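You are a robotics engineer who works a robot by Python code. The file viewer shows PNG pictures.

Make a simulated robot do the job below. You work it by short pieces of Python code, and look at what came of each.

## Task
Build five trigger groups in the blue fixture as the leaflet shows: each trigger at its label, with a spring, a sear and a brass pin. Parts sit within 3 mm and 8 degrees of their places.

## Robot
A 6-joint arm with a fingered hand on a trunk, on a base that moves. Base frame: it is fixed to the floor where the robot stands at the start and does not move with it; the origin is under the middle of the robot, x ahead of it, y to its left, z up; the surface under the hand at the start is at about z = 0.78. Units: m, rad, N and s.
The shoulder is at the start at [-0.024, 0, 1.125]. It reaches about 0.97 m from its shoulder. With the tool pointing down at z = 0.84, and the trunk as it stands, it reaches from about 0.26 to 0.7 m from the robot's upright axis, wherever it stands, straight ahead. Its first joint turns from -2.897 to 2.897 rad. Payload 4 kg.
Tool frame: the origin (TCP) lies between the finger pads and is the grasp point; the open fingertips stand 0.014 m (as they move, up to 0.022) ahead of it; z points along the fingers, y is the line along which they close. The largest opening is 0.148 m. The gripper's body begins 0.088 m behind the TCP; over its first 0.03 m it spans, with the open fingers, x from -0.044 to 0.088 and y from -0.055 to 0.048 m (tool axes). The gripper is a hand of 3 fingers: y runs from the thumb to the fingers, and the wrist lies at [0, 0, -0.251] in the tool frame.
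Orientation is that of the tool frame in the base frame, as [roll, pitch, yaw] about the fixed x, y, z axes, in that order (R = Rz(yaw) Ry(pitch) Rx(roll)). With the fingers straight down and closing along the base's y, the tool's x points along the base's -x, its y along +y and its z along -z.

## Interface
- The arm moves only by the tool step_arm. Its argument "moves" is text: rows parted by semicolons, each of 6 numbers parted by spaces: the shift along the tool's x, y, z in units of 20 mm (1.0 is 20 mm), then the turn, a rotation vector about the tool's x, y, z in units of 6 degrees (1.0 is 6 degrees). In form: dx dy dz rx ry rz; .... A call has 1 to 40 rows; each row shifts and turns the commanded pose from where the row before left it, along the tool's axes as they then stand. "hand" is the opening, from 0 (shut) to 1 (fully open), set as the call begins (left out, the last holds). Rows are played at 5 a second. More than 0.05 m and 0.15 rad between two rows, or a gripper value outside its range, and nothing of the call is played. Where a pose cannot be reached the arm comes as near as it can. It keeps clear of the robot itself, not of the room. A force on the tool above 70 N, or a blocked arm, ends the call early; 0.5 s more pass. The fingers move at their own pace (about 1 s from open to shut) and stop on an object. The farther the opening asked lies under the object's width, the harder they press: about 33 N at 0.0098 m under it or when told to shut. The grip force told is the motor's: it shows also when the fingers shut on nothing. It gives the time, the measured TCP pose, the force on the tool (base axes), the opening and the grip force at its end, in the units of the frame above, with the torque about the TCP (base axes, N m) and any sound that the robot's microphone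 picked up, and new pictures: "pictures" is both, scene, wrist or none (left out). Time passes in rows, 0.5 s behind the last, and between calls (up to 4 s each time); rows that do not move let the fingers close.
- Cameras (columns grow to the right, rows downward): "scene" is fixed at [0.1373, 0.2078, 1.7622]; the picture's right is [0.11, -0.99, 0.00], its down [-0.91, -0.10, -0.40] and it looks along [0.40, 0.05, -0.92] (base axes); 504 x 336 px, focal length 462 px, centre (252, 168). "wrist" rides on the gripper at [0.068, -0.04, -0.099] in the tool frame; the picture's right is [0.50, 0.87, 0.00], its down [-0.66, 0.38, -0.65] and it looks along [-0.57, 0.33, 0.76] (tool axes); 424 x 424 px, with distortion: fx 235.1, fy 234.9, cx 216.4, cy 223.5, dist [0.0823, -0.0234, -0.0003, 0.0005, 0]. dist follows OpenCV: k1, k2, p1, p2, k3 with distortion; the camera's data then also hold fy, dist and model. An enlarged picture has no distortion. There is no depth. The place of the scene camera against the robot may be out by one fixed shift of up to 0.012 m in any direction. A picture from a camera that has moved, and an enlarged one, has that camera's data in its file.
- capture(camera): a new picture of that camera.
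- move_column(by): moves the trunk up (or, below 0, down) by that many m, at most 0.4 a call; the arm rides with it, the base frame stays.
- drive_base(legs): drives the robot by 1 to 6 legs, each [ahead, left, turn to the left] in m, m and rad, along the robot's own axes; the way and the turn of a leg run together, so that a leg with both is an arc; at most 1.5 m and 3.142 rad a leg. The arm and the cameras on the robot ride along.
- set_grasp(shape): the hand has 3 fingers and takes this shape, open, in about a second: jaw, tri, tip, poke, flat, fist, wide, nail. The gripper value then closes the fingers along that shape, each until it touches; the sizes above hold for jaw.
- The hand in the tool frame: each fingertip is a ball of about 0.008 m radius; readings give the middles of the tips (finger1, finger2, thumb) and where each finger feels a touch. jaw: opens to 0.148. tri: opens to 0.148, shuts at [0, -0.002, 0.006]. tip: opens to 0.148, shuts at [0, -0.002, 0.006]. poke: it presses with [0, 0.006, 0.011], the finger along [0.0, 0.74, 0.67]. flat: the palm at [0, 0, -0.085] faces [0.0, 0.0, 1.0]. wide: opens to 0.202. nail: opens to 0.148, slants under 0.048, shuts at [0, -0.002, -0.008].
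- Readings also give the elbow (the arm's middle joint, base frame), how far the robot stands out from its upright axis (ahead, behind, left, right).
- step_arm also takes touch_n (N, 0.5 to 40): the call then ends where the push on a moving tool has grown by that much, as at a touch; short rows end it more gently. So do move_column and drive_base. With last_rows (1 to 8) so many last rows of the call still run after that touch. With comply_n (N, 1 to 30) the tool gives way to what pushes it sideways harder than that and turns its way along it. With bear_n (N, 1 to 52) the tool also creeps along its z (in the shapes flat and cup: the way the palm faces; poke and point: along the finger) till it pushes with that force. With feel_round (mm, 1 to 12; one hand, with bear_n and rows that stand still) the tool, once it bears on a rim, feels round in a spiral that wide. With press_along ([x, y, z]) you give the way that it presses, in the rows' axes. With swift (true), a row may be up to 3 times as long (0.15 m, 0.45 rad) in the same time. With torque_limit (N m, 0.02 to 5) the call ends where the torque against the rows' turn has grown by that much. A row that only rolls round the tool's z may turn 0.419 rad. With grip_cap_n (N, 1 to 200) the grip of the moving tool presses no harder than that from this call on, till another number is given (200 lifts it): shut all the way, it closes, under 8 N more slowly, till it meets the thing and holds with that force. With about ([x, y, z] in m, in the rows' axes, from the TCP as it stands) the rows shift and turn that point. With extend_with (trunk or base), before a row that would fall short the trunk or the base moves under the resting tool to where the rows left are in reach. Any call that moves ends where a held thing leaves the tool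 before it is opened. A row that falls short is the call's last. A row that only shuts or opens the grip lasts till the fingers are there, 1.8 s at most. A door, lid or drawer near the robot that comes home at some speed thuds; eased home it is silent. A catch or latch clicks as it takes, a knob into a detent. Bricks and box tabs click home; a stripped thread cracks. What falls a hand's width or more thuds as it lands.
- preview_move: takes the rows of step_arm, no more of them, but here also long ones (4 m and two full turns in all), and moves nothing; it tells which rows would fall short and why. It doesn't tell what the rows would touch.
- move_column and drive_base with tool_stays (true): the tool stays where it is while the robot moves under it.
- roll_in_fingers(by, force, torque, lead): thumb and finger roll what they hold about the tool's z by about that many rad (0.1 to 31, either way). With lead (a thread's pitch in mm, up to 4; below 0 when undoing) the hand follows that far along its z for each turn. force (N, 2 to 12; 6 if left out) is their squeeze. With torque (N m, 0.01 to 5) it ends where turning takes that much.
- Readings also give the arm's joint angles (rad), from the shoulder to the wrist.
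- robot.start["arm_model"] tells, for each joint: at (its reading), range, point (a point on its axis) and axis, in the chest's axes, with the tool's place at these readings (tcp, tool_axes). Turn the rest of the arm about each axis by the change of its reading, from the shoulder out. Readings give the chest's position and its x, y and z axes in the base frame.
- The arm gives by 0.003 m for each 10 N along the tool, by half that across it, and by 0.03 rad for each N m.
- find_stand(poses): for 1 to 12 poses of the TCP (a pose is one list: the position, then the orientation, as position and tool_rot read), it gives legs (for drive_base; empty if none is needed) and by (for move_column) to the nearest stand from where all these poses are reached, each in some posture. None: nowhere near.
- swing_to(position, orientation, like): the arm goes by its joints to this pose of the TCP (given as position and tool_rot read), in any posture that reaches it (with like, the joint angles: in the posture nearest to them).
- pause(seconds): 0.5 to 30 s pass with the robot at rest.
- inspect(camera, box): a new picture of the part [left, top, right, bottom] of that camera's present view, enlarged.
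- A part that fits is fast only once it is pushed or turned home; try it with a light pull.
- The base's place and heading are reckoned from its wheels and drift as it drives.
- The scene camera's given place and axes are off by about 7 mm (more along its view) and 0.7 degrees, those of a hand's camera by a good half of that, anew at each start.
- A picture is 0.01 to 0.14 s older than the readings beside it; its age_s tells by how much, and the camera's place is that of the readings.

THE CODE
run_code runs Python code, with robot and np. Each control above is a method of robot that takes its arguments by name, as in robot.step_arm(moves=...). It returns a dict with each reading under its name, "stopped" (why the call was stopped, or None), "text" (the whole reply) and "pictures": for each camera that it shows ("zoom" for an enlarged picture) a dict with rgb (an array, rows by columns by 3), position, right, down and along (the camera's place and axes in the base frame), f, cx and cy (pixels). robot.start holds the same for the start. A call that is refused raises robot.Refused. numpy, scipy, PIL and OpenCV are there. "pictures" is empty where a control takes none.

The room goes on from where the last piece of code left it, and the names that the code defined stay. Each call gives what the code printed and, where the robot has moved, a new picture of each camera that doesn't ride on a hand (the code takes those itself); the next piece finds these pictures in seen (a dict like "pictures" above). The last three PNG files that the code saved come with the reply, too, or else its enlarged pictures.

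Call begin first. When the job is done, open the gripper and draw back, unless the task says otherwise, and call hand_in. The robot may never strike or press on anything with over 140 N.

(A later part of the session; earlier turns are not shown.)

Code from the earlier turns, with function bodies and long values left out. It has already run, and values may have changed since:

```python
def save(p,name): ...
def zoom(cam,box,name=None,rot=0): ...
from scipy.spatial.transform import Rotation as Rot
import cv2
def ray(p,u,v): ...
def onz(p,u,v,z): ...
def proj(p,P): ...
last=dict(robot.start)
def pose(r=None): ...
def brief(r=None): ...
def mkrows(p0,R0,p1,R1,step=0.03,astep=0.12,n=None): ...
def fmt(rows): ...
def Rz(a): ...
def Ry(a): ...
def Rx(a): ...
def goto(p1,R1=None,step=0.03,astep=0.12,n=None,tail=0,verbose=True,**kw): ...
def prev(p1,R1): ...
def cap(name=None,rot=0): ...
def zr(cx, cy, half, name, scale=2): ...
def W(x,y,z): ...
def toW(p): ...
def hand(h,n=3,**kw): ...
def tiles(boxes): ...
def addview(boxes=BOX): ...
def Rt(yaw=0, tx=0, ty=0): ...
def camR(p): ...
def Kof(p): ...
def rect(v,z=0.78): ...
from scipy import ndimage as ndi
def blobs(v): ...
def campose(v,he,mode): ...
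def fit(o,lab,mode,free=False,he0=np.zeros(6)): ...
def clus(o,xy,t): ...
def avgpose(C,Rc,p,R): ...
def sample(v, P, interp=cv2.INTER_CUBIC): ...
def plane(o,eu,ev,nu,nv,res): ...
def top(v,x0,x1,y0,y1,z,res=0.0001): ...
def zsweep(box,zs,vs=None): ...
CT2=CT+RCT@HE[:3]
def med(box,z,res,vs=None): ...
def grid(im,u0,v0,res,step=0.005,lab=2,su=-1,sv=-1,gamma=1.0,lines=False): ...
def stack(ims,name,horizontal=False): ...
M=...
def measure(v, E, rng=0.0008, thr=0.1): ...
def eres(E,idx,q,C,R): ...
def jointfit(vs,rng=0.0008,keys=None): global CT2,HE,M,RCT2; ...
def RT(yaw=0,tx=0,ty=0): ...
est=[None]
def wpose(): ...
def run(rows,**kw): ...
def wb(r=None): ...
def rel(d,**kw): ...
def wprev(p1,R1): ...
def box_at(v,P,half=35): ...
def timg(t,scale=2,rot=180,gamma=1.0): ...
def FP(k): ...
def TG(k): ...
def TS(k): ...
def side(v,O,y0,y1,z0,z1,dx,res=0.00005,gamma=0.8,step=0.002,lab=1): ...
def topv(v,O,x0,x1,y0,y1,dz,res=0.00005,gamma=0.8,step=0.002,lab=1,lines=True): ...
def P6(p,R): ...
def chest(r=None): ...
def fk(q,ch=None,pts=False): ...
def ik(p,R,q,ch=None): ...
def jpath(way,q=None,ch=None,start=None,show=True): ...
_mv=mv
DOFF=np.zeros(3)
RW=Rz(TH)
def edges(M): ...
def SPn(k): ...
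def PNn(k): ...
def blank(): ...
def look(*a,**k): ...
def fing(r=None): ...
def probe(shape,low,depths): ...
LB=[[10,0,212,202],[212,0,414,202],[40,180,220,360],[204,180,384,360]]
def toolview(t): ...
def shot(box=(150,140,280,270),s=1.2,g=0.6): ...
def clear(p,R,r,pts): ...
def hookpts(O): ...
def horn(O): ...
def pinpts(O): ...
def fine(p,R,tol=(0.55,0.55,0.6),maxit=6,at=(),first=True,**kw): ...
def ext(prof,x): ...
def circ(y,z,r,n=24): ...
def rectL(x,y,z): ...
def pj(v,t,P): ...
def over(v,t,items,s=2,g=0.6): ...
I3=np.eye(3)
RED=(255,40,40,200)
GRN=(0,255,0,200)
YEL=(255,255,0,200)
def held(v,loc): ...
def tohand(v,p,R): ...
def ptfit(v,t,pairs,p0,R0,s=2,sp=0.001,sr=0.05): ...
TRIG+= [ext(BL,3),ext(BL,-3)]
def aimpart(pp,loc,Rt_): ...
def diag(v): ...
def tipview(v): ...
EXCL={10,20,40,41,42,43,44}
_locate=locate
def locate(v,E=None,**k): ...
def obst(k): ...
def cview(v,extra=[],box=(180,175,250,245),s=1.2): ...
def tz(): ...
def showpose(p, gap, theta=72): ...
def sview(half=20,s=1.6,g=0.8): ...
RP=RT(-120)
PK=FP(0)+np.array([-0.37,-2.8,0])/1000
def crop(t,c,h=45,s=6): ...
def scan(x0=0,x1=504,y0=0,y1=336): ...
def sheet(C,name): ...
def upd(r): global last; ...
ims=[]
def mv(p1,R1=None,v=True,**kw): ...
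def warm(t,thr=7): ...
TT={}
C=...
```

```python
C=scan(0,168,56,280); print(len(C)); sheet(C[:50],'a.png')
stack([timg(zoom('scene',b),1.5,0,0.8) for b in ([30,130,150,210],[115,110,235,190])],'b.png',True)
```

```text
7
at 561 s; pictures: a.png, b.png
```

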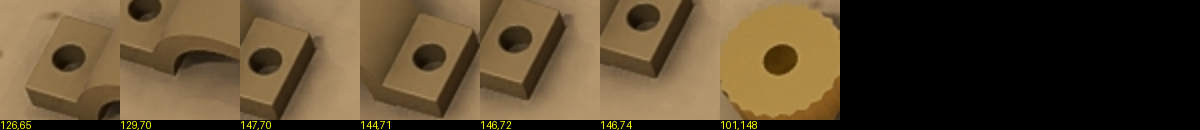

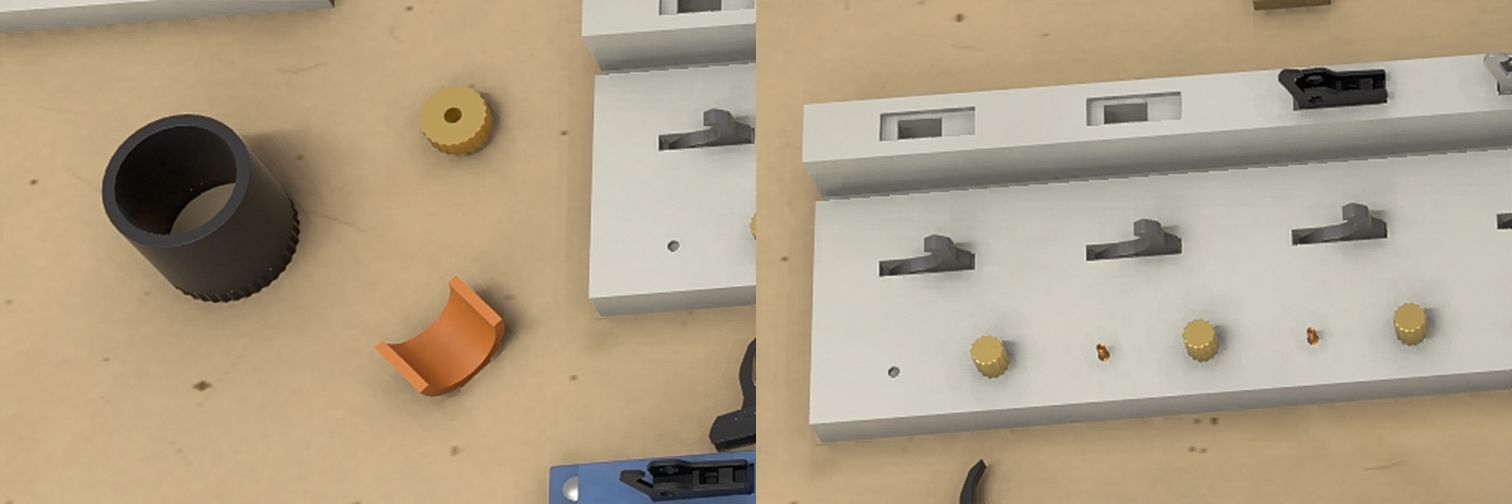

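```python
def wscan(u0=0,u1=424,v0=0,v1=350,st=70,thr=7):
    C=[]
    for y in range(v0,v1,st):
        for x in range(u0,u1-st+10,st):
            t=zoom('wrist',[x,y,min(424,x+st+4),y+st+4])
            for c,s_ in warm(t,thr):
                P=toW(onz(t,c[0],c[1],0.0)); C.append((P[0]*100,P[1]*100,s_,t,c))
    return C
mv([0.45,0.25,0.97],RT(-150),v=False); mv([0.36,0.42,0.92],RT(-200),v=False)
cap('b.png',180)
C=wscan(v1=280); print(len(C)); sheet(sorted(C,key=lambda c:-c[2])[:50],'a.png')
```

```text
84
at 565 s; pictures: scene, b.png, a.png
```

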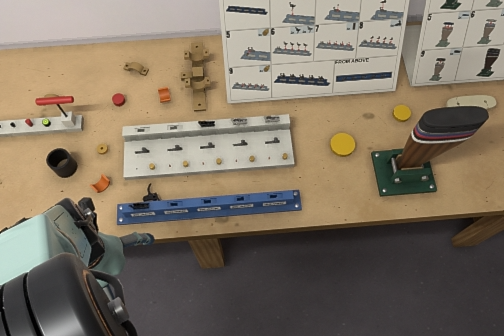

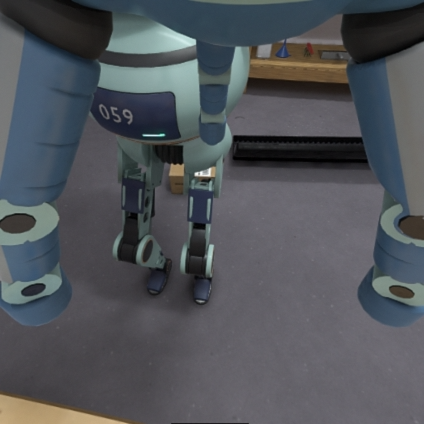

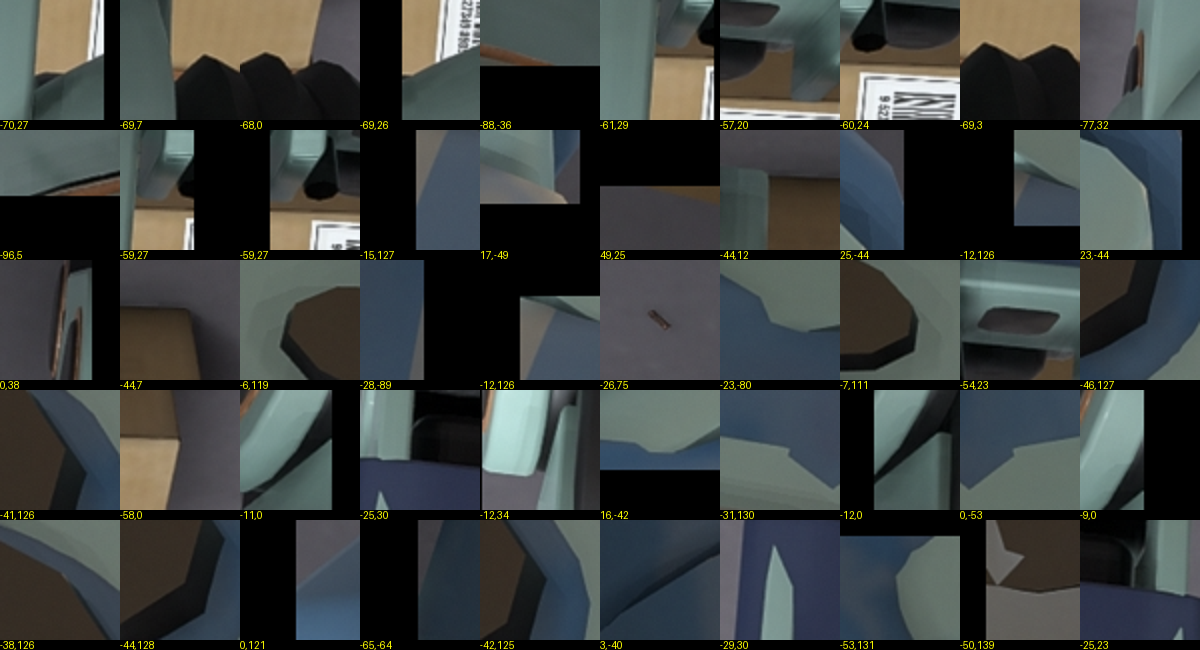

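```python
FLOORSPRING=[c for c in C if abs(c[0]+26)<1.5 and abs(c[1]-75)<1.5][0][:2]; print(FLOORSPRING)
mv([0.50,0.36,0.93],RT(-170),v=False); hand(0.10,n=5)
RS=RT(-150)
print(clear(SPn(1),RS,15,obst(1)))
G=SPn(1)
mv(G+[0,0,0.04],RS,v=False)
v=fine(G+[0,0,0.011],RS)
mv(G+[0,0,0.001],RS,step=0.002,v=False)
v=fine(G+[0,0,0.0008],RS,first=False,tol=(0.5,0.5,0.6),maxit=8); fing()
r=rel([0,0,-3],step=0.0005,touch_n=2.5,v=False); v=look(); print((v['pt']-G)*1000); fing()
ims=[cview(v)]
hand(0.0,n=8,grip_cap_n=5,bear_n=3); fing(); print(tz()); v=look(); print((v['pt']-G)*1000); ims.append(cview(v))
rel([0,0,3],step=0.002,v=False); print(tz())
for i in range(5):
    upd(robot.pause(seconds=1.5)); print(last['clock'],tz(),last['gripper_force'])
v=look(); print((v['pt']-G)*1000)
stack(ims,'a.png',True)
```

```text
(np.float64(-26.142292285825942), np.float64(75.39777420343809))
[4. 2. 4.]
  err [0.94 1.46 1.41] [ 0.2 -1.8 -3.6] 311 F [-0.  -0.1 -0.5]
  err [-0.17  0.51 -1.12] [ 0.2 -1.9 -3.6] 302 F [-0.   0.1  0.2]
  err [ 0.79  0.39 -0.14] [ 0.2 -1.8 -3.6] 304 F [0.2 0.2 0.2]
  err [-0.18  0.49 -1.13] [ 0.2 -1.9 -3.6] 301 F [ 0.1 -0.1  0.2]
  err [-0.17  0.47 -1.13] [ 0.1 -2.   5.2] 300 F [-0.   0.1 -0.1]
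  err [-0.19  0.45  0.86] [ 0.1 -2.   5.2] 307 F [-0.  -0.3 -0.1]
  err [-0.35 -0.3  -0.11] [ 0.2 -2.   5.1] 236 F [ 0.1 -0.  -0.3]
  w 0.0151 gf 0.1 r [15.5 15.7 15.4] z [-7.6 -8.3 -8.3] touch None F [ 0.1 -0.  -0.3] T [-0.06  0.   -0.04] 
t 582.4 pW [616.2 334.2 798.2] F [ 0.59 -0.63  0.6 ] T [ 0.   -0.03 -0.01] w 0.0152 gf 0.0 stop stopped in row 7: the force on the tool changed by as much as was asked; the commanded pose now lies on the row's line, as far along as the tool got {}
look: TCP [616.27 334.14 797.96] vs est [ 0.11 -0.11 -0.24] [-0.6  0.9  0.8] corr [ 0.5 -0.3  0.1 -0.1  0.8 -0.2] edges (227, 0.9559471365638766)
[-0.4168 -0.3007 -0.217 ]
  w 0.0152 gf 0.0 r [15.5 15.7 15.4] z [-7.6 -8.3 -8. ] touch None F [ 0.1 -0.   0.2] T [ 0.02 -0.   -0.02] 
  w 0.0024 gf 4.8 r [7.8 7.6 8.1] z [-8.3 -9.4 -9.4] touch [[0.0044, 0.0005, -0.0041], [-0.0049, 0.0013, -0.0039], [0.0002, -0.0033, -0.0027]] F [0.  0.  2.2] T [-0.04 -0.    0.02] 
[[4.4, 0.5, -4.1], [-4.9, 1.3, -3.9], [0.2, -3.3, -2.7]]
look: TCP [616.33 334.12 796.88] vs est [ 0.06 -0.02 -1.08] [ 0.1 -1.  -0.1] corr [ 0.2 -0.7  0.4  0.3  0.5  0.7] edges (217, 0.9585253456221198)
[-0.3562 -0.3168 -1.3003]
[[3.3, -0.4, -6.1], [-3.6, -1.6, -5.6], [-0.5, -2.2, -3.7]]
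588.1 [[0.5, 1.7, -8.9], [-2.8, -0.3, -6.3], [-1.3, -2.6, -7.6]] 4.6
589.6 [[1.8, 1.5, -7.6], [-2.7, -1.6, -5.8], [-1.0, -2.0, -6.1]] 5.4
591.1 [[1.9, 0.9, -8.2], [-3.1, -1.1, -6.1], [-1.2, -2.2, -6.2]] 4.9
592.6 [[2.1, 1.3, -7.7], [-3.0, -0.9, -6.1], [-0.9, -2.3, -5.6]] 5.1
594.1 [[3.4, -1.2, -6.4], [-3.0, -1.3, -5.5], [-0.3, -2.4, -4.8]] 4.9
look: TCP [616.24 334.09 798.06] vs est [-0.09 -0.04 -1.82] [ 0.2  0.2 -0.1] corr [ 0.1  0.1 -0.  -0.1  0.3  0.9] edges (223, 0.968609865470852)
[-0.448  -0.3552 -0.1228]
at 595 s; pictures: scene, a.png
```

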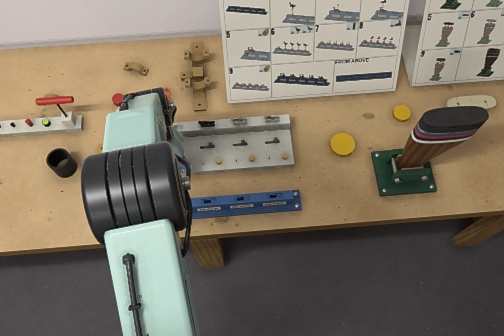

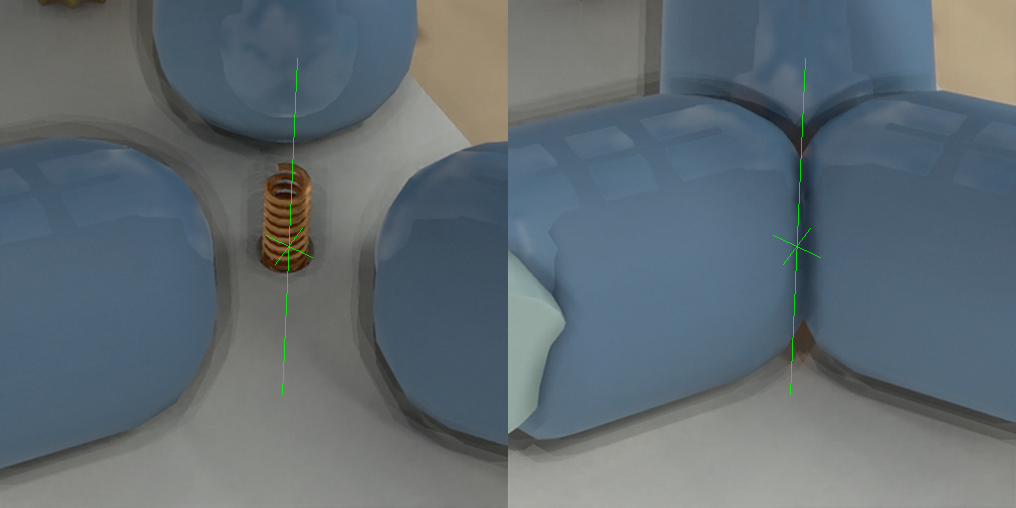

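```python
rel([0,0,2],step=0.002,v=False); print(tz())
for i in range(5):
    upd(robot.pause(seconds=2)); print(last['clock'],tz(),last['gripper_force'])
v=look(); print((v['pt']-G)*1000); fing(); cview(v).save('a.png')
```

```text
[[2.6, -1.3, -6.6], [-3.0, -1.3, -5.6], [0.0, -1.7, -5.7]]
597.3 [[3.0, -0.9, -5.4], [-2.9, 0.2, -7.0], [0.4, -2.8, -4.3]] 4.8
599.3 [[2.6, -1.8, -5.1], [-2.8, -0.9, -5.8], [0.8, -3.2, -4.4]] 5.0
601.3 [[3.5, -0.7, -5.0], [-3.1, -0.1, -6.1], [0.6, -2.6, -3.9]] 5.1
603.3 [[2.9, -0.6, -4.8], [-3.4, -1.3, -5.9], [1.2, -2.7, -4.5]] 4.6
605.3 [[2.5, -1.1, -4.9], [-2.5, -0.7, -6.0], [-0.5, -1.9, -4.4]] 5.1
look: TCP [616.29 334.03 800.44] vs est [ 0.05 -0.05  0.39] [-0.1  0.1  0.1] corr [-0.3 -0.   0.4 -0.5 -0.3  0.4] edges (242, 0.9462809917355371)
[-0.3946 -0.406   2.2666]
  w 0.002 gf 5.4 r [8.2 8.5 8.1] z [-8.7 -9.3 -9.4] touch [[0.0035, -0.0014, -0.0049], [-0.0026, -0.0008, -0.0058], [-0.0001, -0.0022, -0.004]] F [-0.1 -0.2  0.3] T [-0.02  0.01  0.02]
at 606 s; pictures: scene, a.png
```

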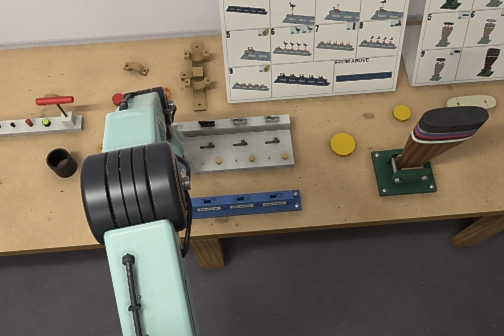

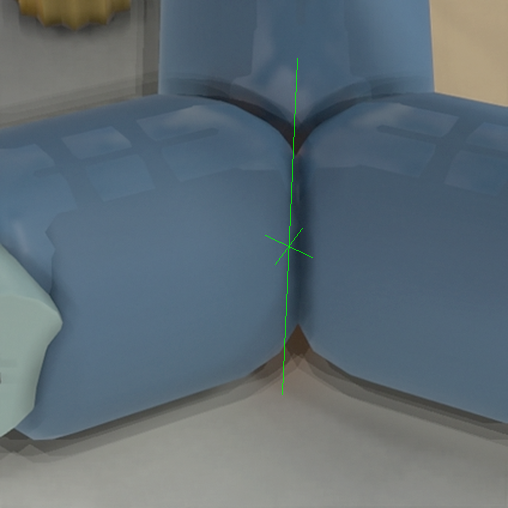

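```python
rel([0,0,-2],step=0.001,v=False); print(tz()); fing()
hand(0.03,n=4); a=cview(look())
hand(0.10,n=4); v=look(); b=cview(v); stack([a,b],'a.png',True)
```

```text
[[2.8, -0.8, -5.1], [-3.2, -1.0, -5.2], [0.2, -2.1, -4.3]]
  w 0.0021 gf 4.9 r [8.2 8.5 8.1] z [-8.7 -9.3 -9.4] touch [[0.0028, -0.0008, -0.0051], [-0.0032, -0.001, -0.0052], [0.0002, -0.0021, -0.0043]] F [ 0.4 -1.  -0.7] T [ 0.    0.02 -0.04] 
look: TCP [616.2  333.06 799.45] vs est [-0.09 -0.98  1.  ] [ 0.1  0.2 -0.1] corr [-0.4 -0.   0.2 -0.9  0.6  0.4] edges (232, 0.9568965517241379)
look: TCP [616.21 333.05 799.47] vs est [ 0.01 -0.01  0.02] [ 0.   0.1 -0. ] corr [-0.4 -0.   0.2 -1.   0.5  0.4] edges (241, 0.950207468879668)
at 610 s; pictures: scene, a.png
```

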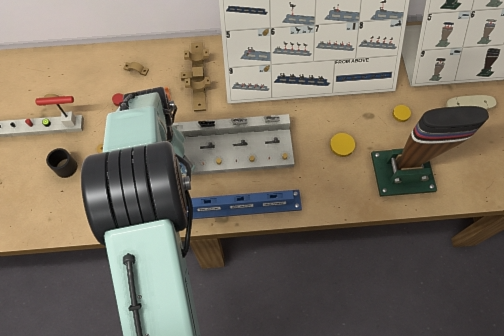

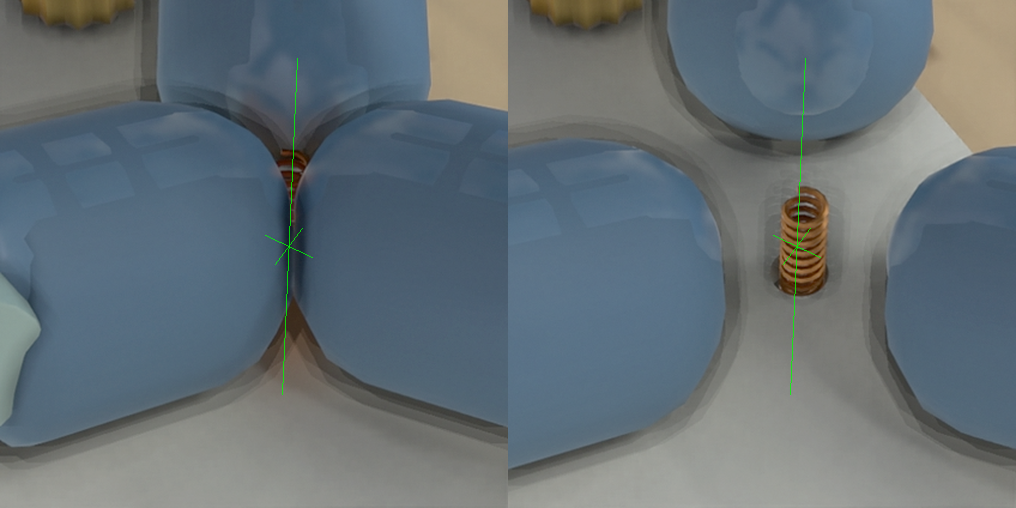

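```python
def grab_spring(G,RS):
    v=fine(G+[0,0,0.0008],RS,tol=(0.55,0.55,0.7),maxit=8)
    r=rel([0,0,-3],step=0.0005,touch_n=2.5,v=False); v=look(verbose=False); print('before',np.round((v['pt']-G)*1000,2))
    hand(0.0,n=8,grip_cap_n=5,bear_n=3); fing(); v=look(verbose=False); print('shut',np.round((v['pt']-G)*1000,2),tz())
    rel([0,0,26],step=0.004,v=False); v=look(verbose=False); print(tz())
    return cview(v,box=(180,150,250,220),s=1)
a=grab_spring(SPn(1),RS)
assert all(q is not None for q in tz())
mv(PK+[0.03,0,0.045],RP,step=0.015,v=False); mv(PK+[0,0,0.04],RP,step=0.015,v=False); print(tz())
v=fine(PK+[0,0,0.017],RP,tol=(0.5,0.6,1),maxit=5); print(tz())
PKL=[rectL(2.2,2.2,0.3),rectL(3.1,3.4,3.9)]
b=cview(v,[(PKL,PK,I3,YEL),(TRIG[:4],FP(0)+[-0.00033,0.00075,0],I3,RED)],box=(170,150,260,240),s=1.5)
stack([a,b],'a.png',True)
```

```text
err [-0.3   0.53 -1.04] [ 1.6  6.3 -3.9] 227 F [-0.1  0.2  1. ]
  err [ 0.65  0.43 -0.03] [ 1.2  6.8 -3.7] 237 F [-0.3  0.1 -0.1]
  err [-0.34  0.5   0.02] [ 0.9  6.6 -3.5] 245 F [-0.   0.1  0.2]
t 615.0 pW [616.7 334.8 798.2] F [ 0.29 -0.06  0.4 ] T [-0.03 -0.04  0.04] w 0.0154 gf 0.1 stop stopped in row 7: the force on the tool changed by as much as was asked; the commanded pose now lies on the row's line, as far along as the tool got {}
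before [-0.34  0.58 -0.38]
  w 0.0016 gf 4.5 r [6.3 8.5 7.9] z [-9.4 -8.6 -8.9] touch [[0.0017, 0.0005, -0.0069], [-0.0042, 0.0019, -0.0057], [-0.0007, -0.0028, -0.0061]] F [-0.   0.1  2.8] T [-0.02 -0.03 -0.01] 
shut [ 0.06  1.31 -1.26] [[2.4, 1.2, -6.8], [-3.7, 1.8, -6.6], [0.1, -2.4, -6.1]]
[[1.1, 1.1, -6.6], [-2.1, 0.9, -8.9], [0.4, -1.7, -7.7]]
[[0.3, 0.6, -7.2], [-2.3, 0.6, -8.3], [0.4, -2.3, -6.0]]
  err [0.15 0.88 0.51] [-1.  -6.7  2.8] 166 F [-0.2 -0.6  0.3]
  err [ 0.09 -0.26  0.21] [ 0.6 -9.2  3.7] 163 F [-0.1 -0.1  0.3]
[[0.7, 1.3, -8.8], [-2.2, 0.4, -6.8], [-0.9, -2.0, -6.6]]
at 626 s; pictures: scene, a.png
```

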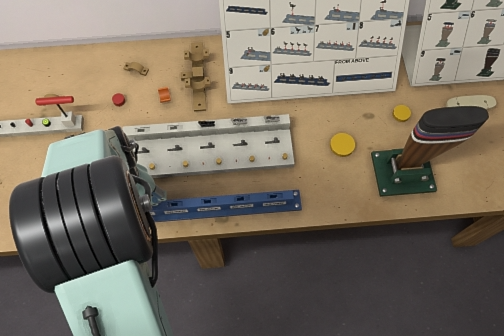

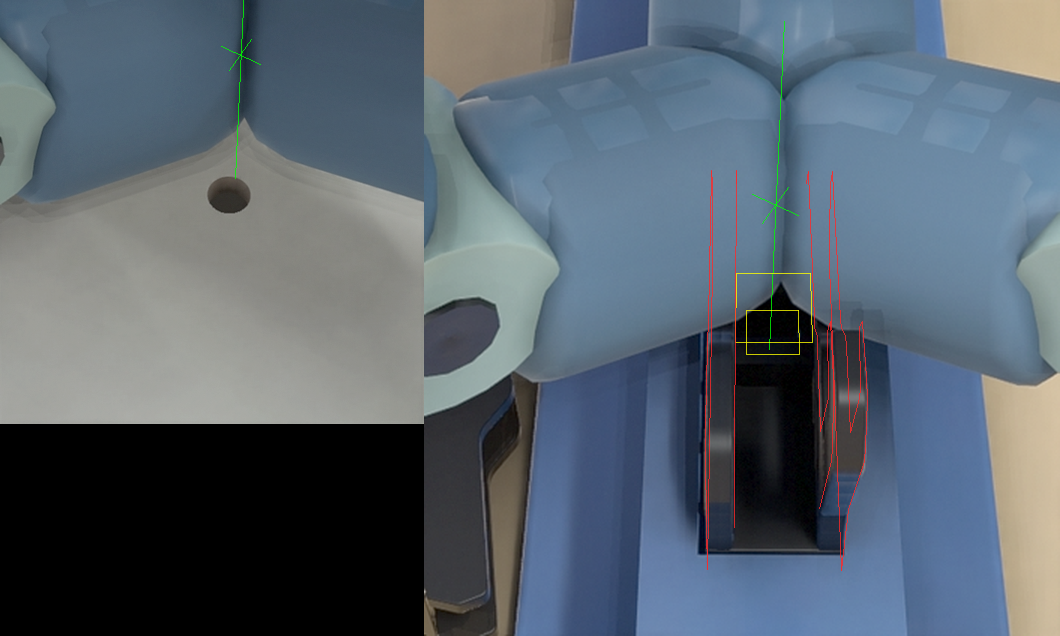

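```python
r=mv(PK+[0.0001,0,0.005],RP,step=0.001,touch_n=2.0); v=look(); print((v['pt']-PK)*1000); fing(); print(tz())
cview(v,[(PKL,PK,I3,YEL),(TRIG[:4],FP(0)+[-0.00033,0.00075,0],I3,RED)],box=(170,150,260,240),s=1.5).save('a.png')
```

```text
t 628.4 pW [514.4 389.6 832.3] F [-0.37 -0.33  0.5 ] T [-0.03 -0.05  0.02] w 0.0019 gf 5.2 stop stopped in row 12: the force on the tool changed by as much as was asked; the commanded pose now lies on the row's line, as far along as the tool got {'touch': [[0.0014, 0.0004, -0.0073], [-0.0024, 0.0011, -0.0072], [0.0, -0.0027, -0.0058]]}
look: TCP [515.43 390.71 832.89] vs est [1.08 1.14 0.59] [-6.1  0.8 -3.6] corr [ 0.8  1.2 -0.3 -6.6  0.6 -3. ] edges (151, 0.8211920529801324)
[-0.0894  0.7495  8.7595]
  w 0.0019 gf 4.6 r [7.6 8.6 6.9] z [-8.4 -8.8 -8.6] touch [[0.0013, 0.0007, -0.0083], [-0.0033, 0.0014, -0.0074], [-0.0001, -0.0022, -0.0058]] F [-0.  -0.3  0.4] T [0.03 0.   0.02] 
[[1.3, 0.7, -8.3], [-3.3, 1.4, -7.4], [-0.1, -2.2, -5.8]]
at 629 s; pictures: scene, a.png
```

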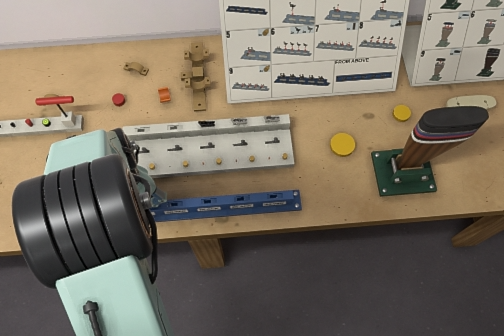

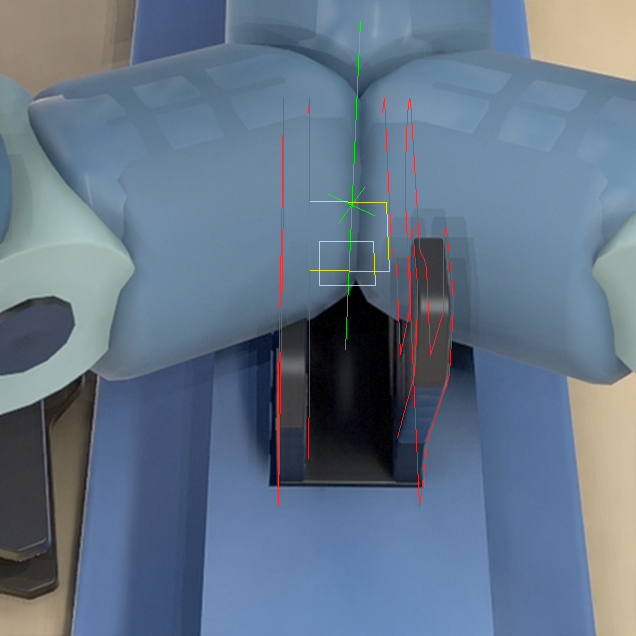

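```python
def locate(v,E=None,**k):
    E=edges(M); keep=~np.isin(E[:,10],list(EXCL))|((E[:,10]<20)&(E[:,7]>0.9)&(v['Cw'][1]>E[:,1]+0.02)); return _locate(v,E[keep],**k)
v=look(boxes=LB+[[150,60,280,190]]); print((v['pt']-PK)*1000); diag(v)
topv(v,FP(0),-0.014,0.014,0.010,0.05,0,res=0.00005,gamma=0.6).save('a.png'); print(M['bY1']-2*M['fp'])
```

```text
look: TCP [515.51 390.63 832.88] vs est [ 0.08 -0.07 -0.01] [ 5.  -1.2  2.9] corr [ 0.5  0.6 -0.  -1.6 -0.6 -0.1] edges (158, 0.879746835443038)
[-0.0127  0.6776  8.7452]
0 x 53 [-2.93 -0.2   0.72]
0 y 12 [0.02 0.07 0.14]
1 x 83 [-0.25  0.02  0.22]
1 y 4 [-0.21 -0.14 -0.1 ]
10 x 15 [-4.2   0.65  3.8 ]
10 y 10 [-0.11 -0.06 -0.05]
20 x 8 [1.7  3.25 4.72]
31 x 4 [-0.18 -0.12 -0.1 ]
31 y 4 [-1.01 -0.15  0.8 ]
0.042558075429953046
at 629 s; pictures: scene, a.png
```

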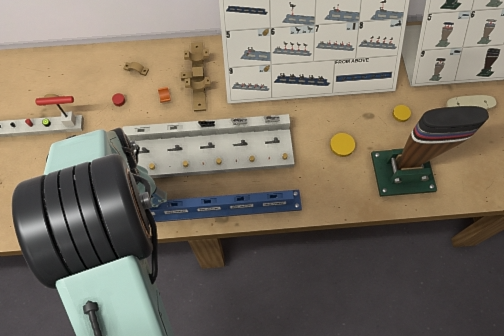

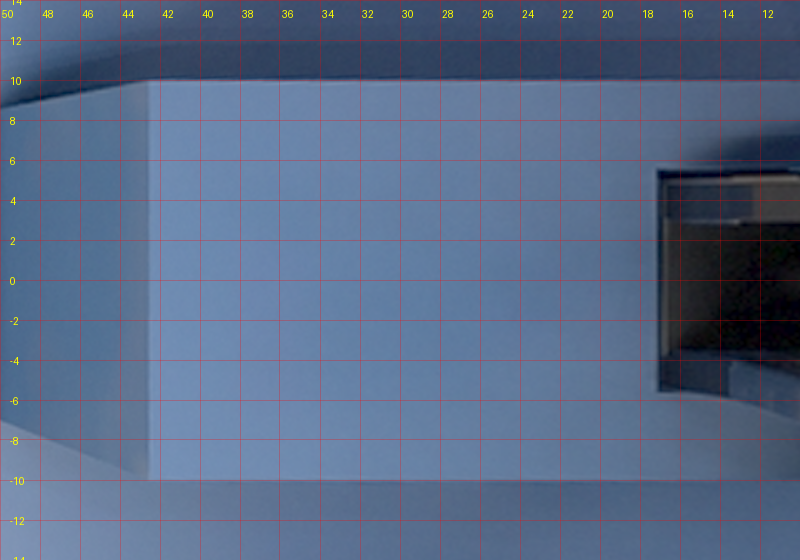

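```python
v=fine(PK+[0.0001,0,0.0087],RP,first=False,tol=(0.35,0.55,0.7),maxit=8); print(tz())
e=(v['pt']-PK)*1000
if abs(e[0]-0.1)<0.45 and abs(e[1])<0.9:
    hand(0.025,n=5); fing(); a=cview(v)
    hand(0.11,n=5); v=look(); b=cview(v,[(PKL,PK,I3,YEL)]); stack([a,b],'a.png',True)
```

```text
err [-0.15  0.67  0.1 ] [-5.3  1.  -0. ] 155 F [-0.4 -0.6  0.8]
  err [-0.17 -0.41 -0.9 ] [0.5 1.  3.2] 152 F [ 0.7 -0.2  0.4]
  err [-0.2  -0.35  0.23] [-3.5  1.6  1.2] 155 F [-0.3  0.   0.3]
[[1.9, 0.2, -5.9], [-2.6, 1.9, -6.9], [0.0, -0.9, -5.1]]
  w 0.0033 gf 0.2 r [ 9.  10.   9.3] z [-8.5 -7.8 -9.3] touch [None, [-0.0022, 0.0017, -0.0087], None] F [ 0.  -0.3  0. ] T [0.04 0.03 0.02] 
look: TCP [515.45 389.58 832.95] vs est [ 0.03 -0.03 -0.12] [0.4 0.7 3.1] corr [-0.9  0.2  0.8 -0.9 -0.9 -0.4] edges (163, 0.9263803680981595)
at 635 s; pictures: scene, a.png
```

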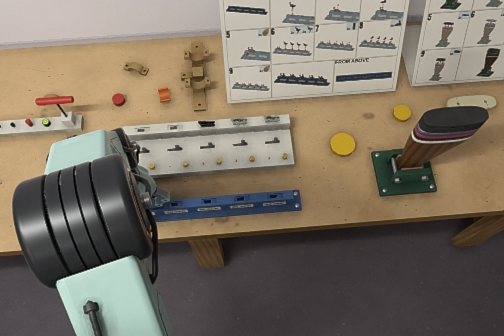

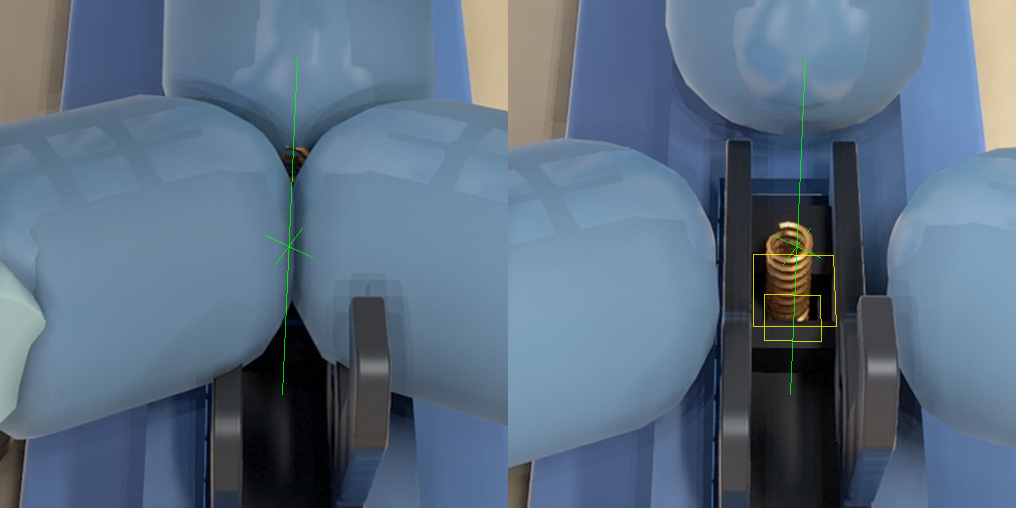

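```python
rel([0,0,35],step=0.005,v=False); hand(0.5)
mv(FP(0)+[0.01,0,0.05],RT(-60),v=False); mv(FP(0)+[0.02,-0.003,0.04],RT(-30,0,-12),v=False); v=look(at=[FP(0)+[0,0,0.008]],half=30)
side(v,FP(0),-0.018,0.018,-0.002,0.022,-0.00037,gamma=0.5,res=0.00004).save('a.png'); print(v['Cw']-FP(0))
```

```text
look: TCP [535.74 390.53 865.22] vs est [-0.15  0.77  1.09] [ 5.3  1.6 -0.1] corr [-0.1 -0.1 -0.4  0.8  0.5  0.1] edges (340, 0.9352941176470588)
[-0.0777  0.0014  0.1231]
at 643 s; pictures: scene, a.png
```

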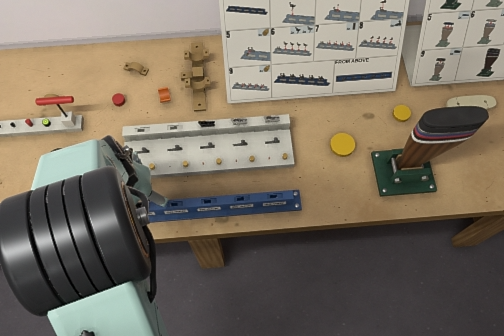

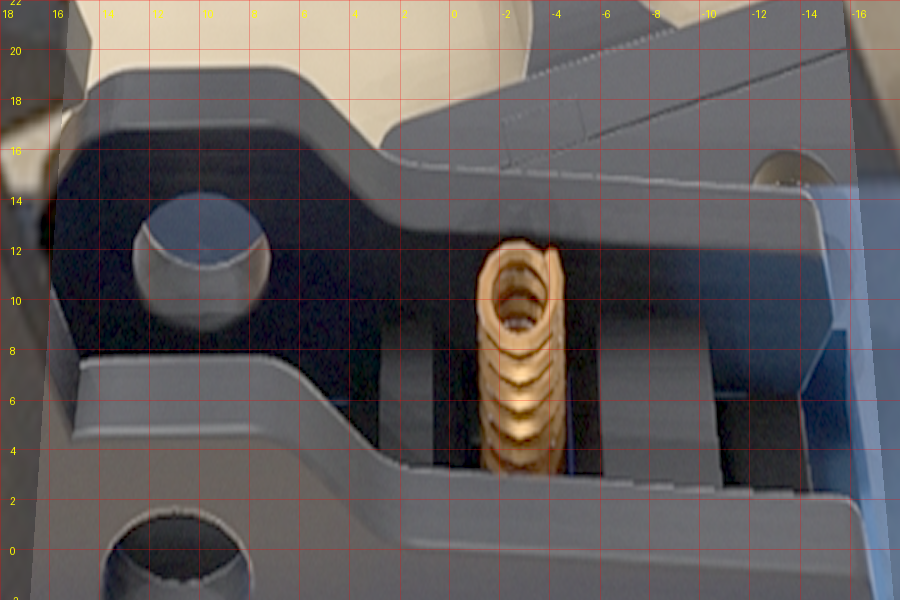

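```python
RQ=RT(-120,0,-7)
def stepobs(k): return [TS(k)+[x,y/1000,z] for y in range(-70,71,2) for x,z in ((0.036,0.020),(0.036,0.016),(0.040,0.020))]
for ty in (0,-7,-10):
  for r_ in (12.5,14):
    G=TS(1)+[-0.0012*ty/-7,-0.0085,0.006]
    print(ty,r_,clear(G,RT(-120,0,ty),r_,stepobs(1)),clear(G,RT(-120,0,ty),r_,pinpts(PNn(1))+pinpts(PNn(0))+horn(TS(2))),clear(G,RT(-120,0,ty),r_,hookpts(TG(1))))
mv([0.60,0.39,0.89],RT(-90),v=False); hand(0.085,n=5); fing()
G=TS(0)+[-0.0012,-0.0085,0.006]
v=fine(G+[-0.002,0,0.018],RQ,at=[TS(0)])
SE=np.array([(16.5,-7.5),(5.6,1.5),(-0.3,2.6),(-4.5,4.8),(-6.3,6.8),(-6.8,13.5),(-6.2,14.4),(-2.4,16.3),(-6.3,19),(-11.6,15.5),(-12.2,7.8),(-13,6),(-16.6,3),(-16.6,-3),(-15.5,-5.5),(-2,-5.5),(1.5,-7.7),(16.5,-7.5)])
SEAR=[ext(SE,2.8),ext(SE,-2.8),ext(circ(1.5,-2.95,2.5),-2.8),ext(circ(1.5,-2.95,2.5),2.8)]
over(v,zoom('wrist',[165,130,265,230]),[(SEAR,TS(0),I3,RED)],s=1.7,g=0.7).save('a.png')
```

```text
0 12.5 [-2.8 26.  36.4] [44.5 26.  18.8] [-7.5 43.2 44.6]
0 14 [-3.3 26.  37.7] [46.  26.  18.8] [-7.5 44.2 45.7]
-7 12.5 [ 1.5 28.1 38.5] [42.5 23.7 17.7] [-1.4 45.4 47.5]
-7 14 [ 0.6 28.1 39.8] [44.  23.7 17.7] [-2.  46.3 48.6]
-10 12.5 [ 3.7 28.9 39.3] [41.5 22.5 17.1] [ 1.7 46.3 48.7]
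-10 14 [ 2.8 28.9 40.6] [43.  22.5 17.1] [ 0.5 47.2 49.8]
  w 0.0124 gf 0.1 r [14.4 14.6 13.6] z [-7.6 -8.2 -8.6] touch None F [0.1 0.2 0. ] T [0.   0.02 0.01] 
  err [ 1.8   0.41 -0.55] [-1.5  0.4  0.9] 234 F [-0.1  0.   0.2]
  err [ 0.14  0.46 -0.44] [-1.2  0.1  1.3] 241 F [-0.2  0.2  0.2]
at 651 s; pictures: scene, a.png
```

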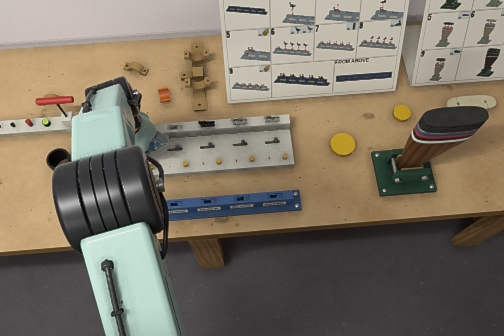

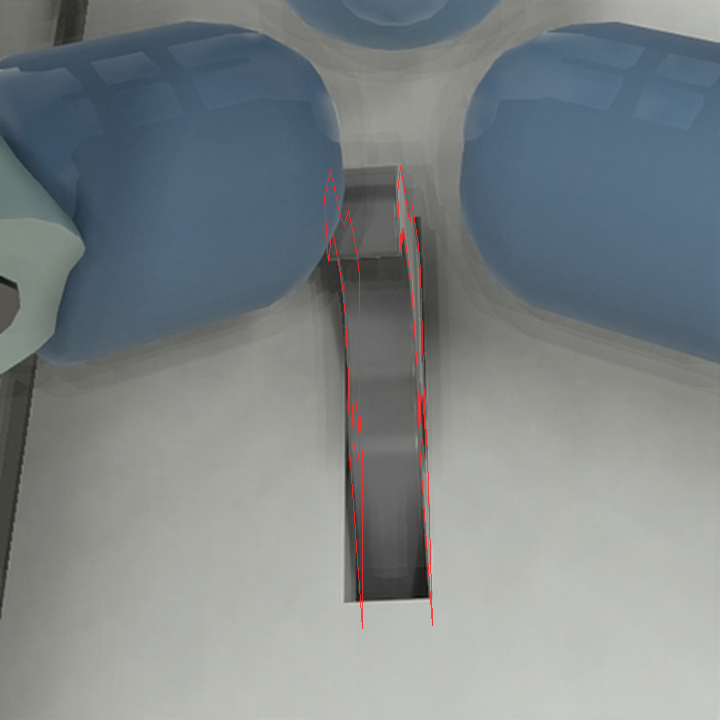

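```python
RQ=RT(-120,0,-8); G=TS(0)+[-0.0004,-0.0085,0.006]
v=fine(G+[0.0008,0,0.016],RQ)
r=mv(G,RQ,step=0.002,touch_n=2.5); v=fine(G,RQ,first=False,tol=(0.6,0.6,0.7),touch_n=2.5); fing()
def sv(v,p,R,s=1.3,extra=[]): return over(v,zoom('wrist',[165,120,265,220]),[(SEAR,p,R,RED)]+extra,s=s,g=0.7)
ims=[sv(v,TS(0),I3)]
hand(0.0,n=8,grip_cap_n=8); fing(); v=look(); ims.append(sv(v,TS(0),I3)); LOC=tohand(v,TS(0),I3)
rel([0,0,4],step=0.002,touch_n=3); fing(); v=look(); ims.append(sv(v,*held(v,LOC)))
stack(ims,'a.png',True)
```

```text
err [-1.37 -0.64  0.59] [ 5.6 -0.7  1.4] 231 F [-0.4  0.1  0.1]
  err [-0.5  -0.13 -0.27] [ 5.9 -0.2  1.3] 226 F [ 0.1 -0.3  0.5]
t 654.6 pW [656.8 388.5 805.4] F [ 0.27 -0.67  0.1 ] T [0.04 0.   0.02] w 0.0124 gf 0.1 stop None {}
  err [-0.56 -0.72  1.09] [ 5.6 -1.1  1.4] 207 F [ 0.1 -0.1  0.1]
  err [-0.47  0.28  0.09] [ 5.5 -1.2  1.4] 207 F [ 0.4 -0.2  0.1]
  w 0.0124 gf 0.2 r [14.4 14.6 13.6] z [-7.6 -8.2 -8.6] touch None F [ 0.4 -0.2  0.1] T [ 0.03 -0.01  0.02] 
  w 0.0054 gf 7.5 r [9.2 9.  9.7] z [-8.6 -9.  -8.7] touch [[0.0037, 0.0009, -0.0089], [-0.0035, 0.0015, -0.0048], [0.002, -0.0032, -0.0102]] F [ 0.2 -1.1  0.1] T [-0.02 -0.04  0.01] 
look: TCP [657.89 390.1  804.21] vs est [ 0.08 -0.43 -0.06] [ 4.4 -0.7  1.1] corr [-0.3 -0.5  0.4 -0.8 -0.8  0.3] edges (211, 0.957345971563981)
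t 659.8 pW [658.3 390.8 807.7] F [ 0.45 -1.31 -0.6 ] T [-0.02  0.    0.02] w 0.0051 gf 8.0 stop None {'touch': [[0.0045, -0.0003, -0.0101], [-0.003, 0.0016, -0.0036], [0.0022, -0.005, -0.0101]]}
  w 0.0051 gf 8.0 r [8.4 9.  9.7] z [-8.6 -9.  -8.7] touch [[0.0045, -0.0003, -0.0101], [-0.003, 0.0016, -0.0036], [0.0022, -0.005, -0.0101]] F [ 0.5 -1.3 -0.6] T [-0.02  0.    0.02] 
look: TCP [658.02 390.42 807.81] vs est [ 0.13  0.32 -0.4 ] [ 3.8 -0.4  1. ] corr [-0.8  0.1  0.2  0.2  0.   0.6] edges (208, 0.9567307692307693)
at 660 s; pictures: scene, a.png
```

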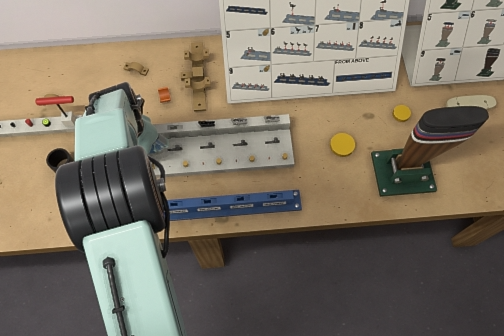

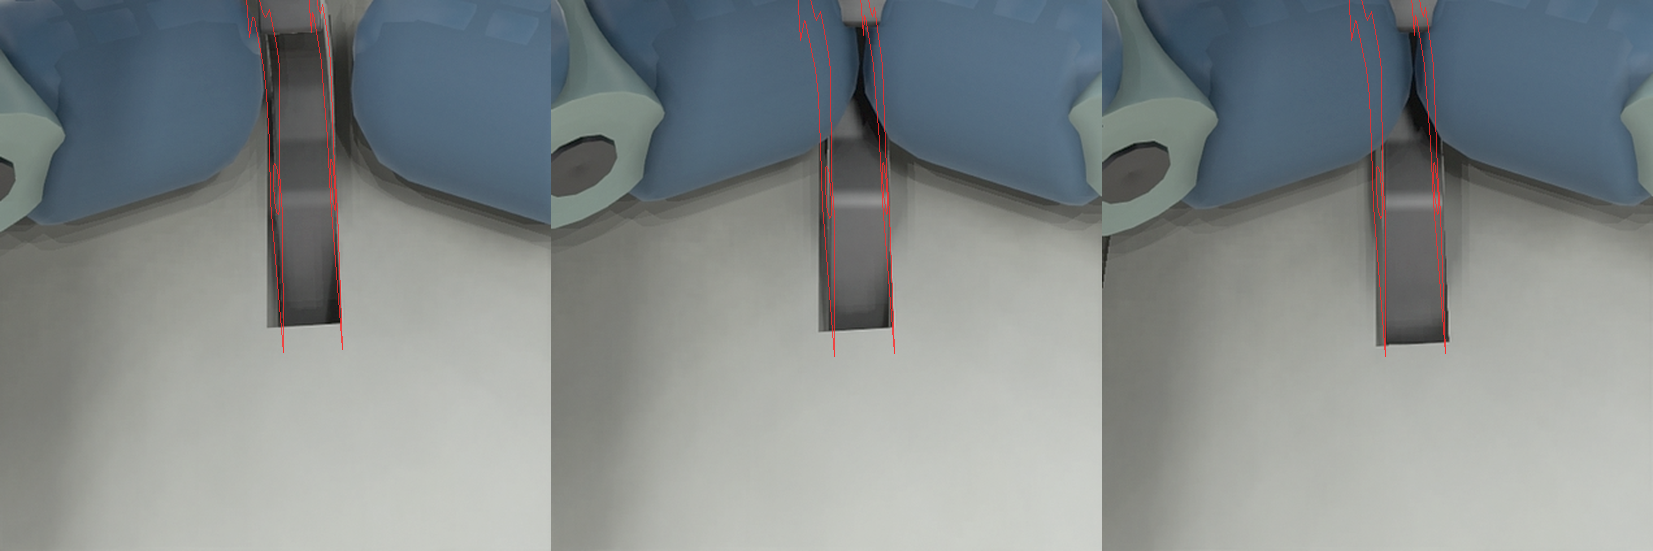

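```python
rel([0,-1,2],step=0.002,v=False); fing()
rel([0,0,6],step=0.002,v=False); fing(); v=look()
def sv(v,p,R,s=1.3,extra=[],box=(160,125,270,255)): return over(v,zoom('wrist',list(box)),([(SEAR,p,R,RED)] if p is not None else [])+extra,s=s,g=0.7)
ims=[sv(v,None,None,s=1.7)]
upd(robot.pause(seconds=8)); fing(); v=look(); ims.append(sv(v,*held(v,LOC),s=1.7))
stack(ims,'a.png',True)
```

```text
w 0.005 gf 5.8 r [9.3 9.  9.7] z [-7.8 -9.  -8.7] touch [[0.0042, 0.0002, -0.0094], [-0.0032, 0.001, -0.0076], [0.0018, -0.0042, -0.0092]] F [-0.4  0.3  0. ] T [ 0.04  0.   -0.03] 
  w 0.0046 gf 5.6 r [10.6  9.   9.7] z [-8.  -9.  -8.7] touch [[0.004, 0.0003, -0.0087], [-0.0026, 0.0015, -0.0083], [0.0007, -0.0043, -0.0092]] F [ 0.3 -0.2 -0.1] T [ 0.01 -0.    0.04] 
look: TCP [658.66 388.83 817.04] vs est [ 0.64 -0.59  1.22] [ 4.5 -0.3  0.9] corr [-0.1  0.5  0.4 -0.1 -0.4  0.8] edges (222, 0.9594594594594594)
  w 0.005 gf 6.0 r [8.5 9.  9.7] z [-7.4 -9.  -8.7] touch [[0.0036, 0.0011, -0.0087], [-0.0027, 0.0006, -0.0075], [0.0014, -0.0042, -0.0102]] F [-0.1 -0.1 -0. ] T [ 0.02 -0.01 -0.01] 
look: TCP [658.67 388.83 817.02] vs est [ 0.01 -0.   -0.01] [ 4.1 -0.2  0.8] corr [-0.1  0.4  0.4 -0.  -0.4  0.8] edges (227, 0.9559471365638766)
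at 671 s; pictures: scene, a.png
```

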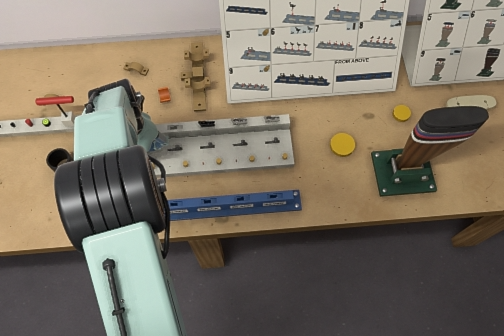

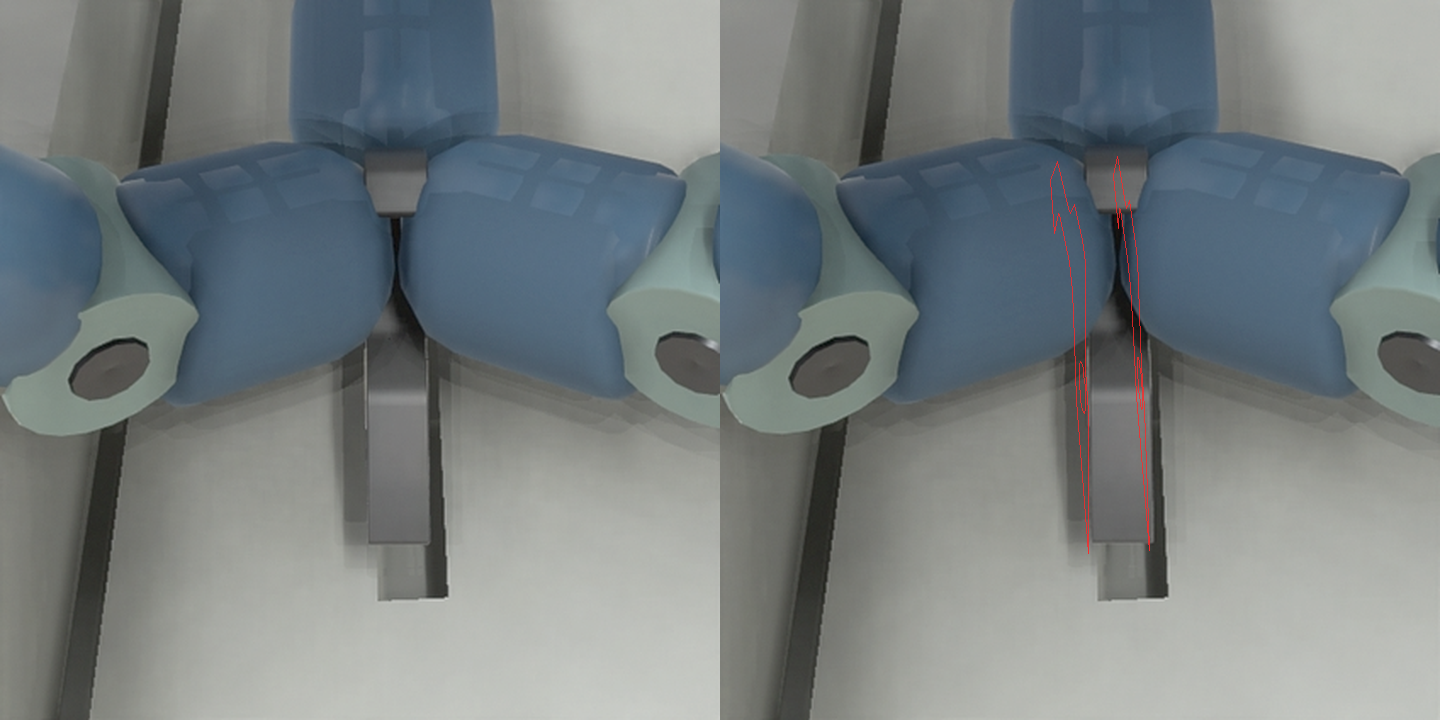

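```python
t=zoom('wrist',[160,125,270,255])
SP_=[(2.8,-11,16.1),(-2.8,-11,16.1),(0,-2.4,16.4),(2.8,5.6,1.5),(-2.8,5.6,1.5),(2.8,16.3,-7.2),(-2.8,16.3,-7.2)]
p,R=ptfit(v,t,list(zip(SP_,[(364,150),(427,150),(397,211),(370,395),(430,395),(372,543),(433,544)])),*held(v,LOC),s=1.7,sr=0.15,sp=0.001)
LOC=tohand(v,p,R); print(np.degrees(Rot.from_matrix(R@(v['Rt']@RT(-120).T).T).as_rotvec()), RT(-120)@LOC[0]*1000)
RI=LOC[1].T.copy()
TO=FP(0)+np.array([-0.33,0.75,0])/1000     # seated trigger origin
SO=TO+np.array([0,7.8,9.35])/1000          # seated sear origin
T0=SO-RI@LOC[0]; print((T0-FP(0))*1000)
rel([0,0,50],step=0.01,v=False); mv(T0+[0,0,0.04],RI,step=0.01,astep=0.04,v=False); fing()
v=fine(T0+[0.001,0,0.030],RI,maxit=3)
t=zoom('wrist',[160,115,270,255])
over(v,t,[(SEAR[:2],*held(v,LOC),RED),(TRIG[:4],TO,I3,GRN)],s=2.2,g=0.55).save('a.png')
```

```text
shift [-1.15  0.14  0.51] turn deg [ 5.9 -5.7  0.1] res 2.7
[5.5788 2.3277 0.4635] [-1.1182  8.759  -5.4643]
[ 0.5982  0.373  15.6828]
  w 0.0059 gf 5.2 r [ 8.8  9.  10.8] z [ -8.7  -9.  -10.2] touch [[0.004, -0.0003, -0.011], [-0.0031, 0.001, -0.0095], [0.0013, -0.0056, -0.0082]] F [-0.4  0.3  0.2] T [-0.    0.04 -0.01] 
  err [ 0.64  0.34 -2.35] [0.3 0.  4. ] 249 F [ 0. -0.  0.]
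  err [-0.41  0.46  0.66] [0.1 0.4 4. ] 242 F [-0.1  0.1  0.2]
  err [-0.38  0.47  0.71] [0.  0.8 3.9] 243 F [-0.2 -0.2 -0.2]
at 679 s; pictures: scene, a.png
```

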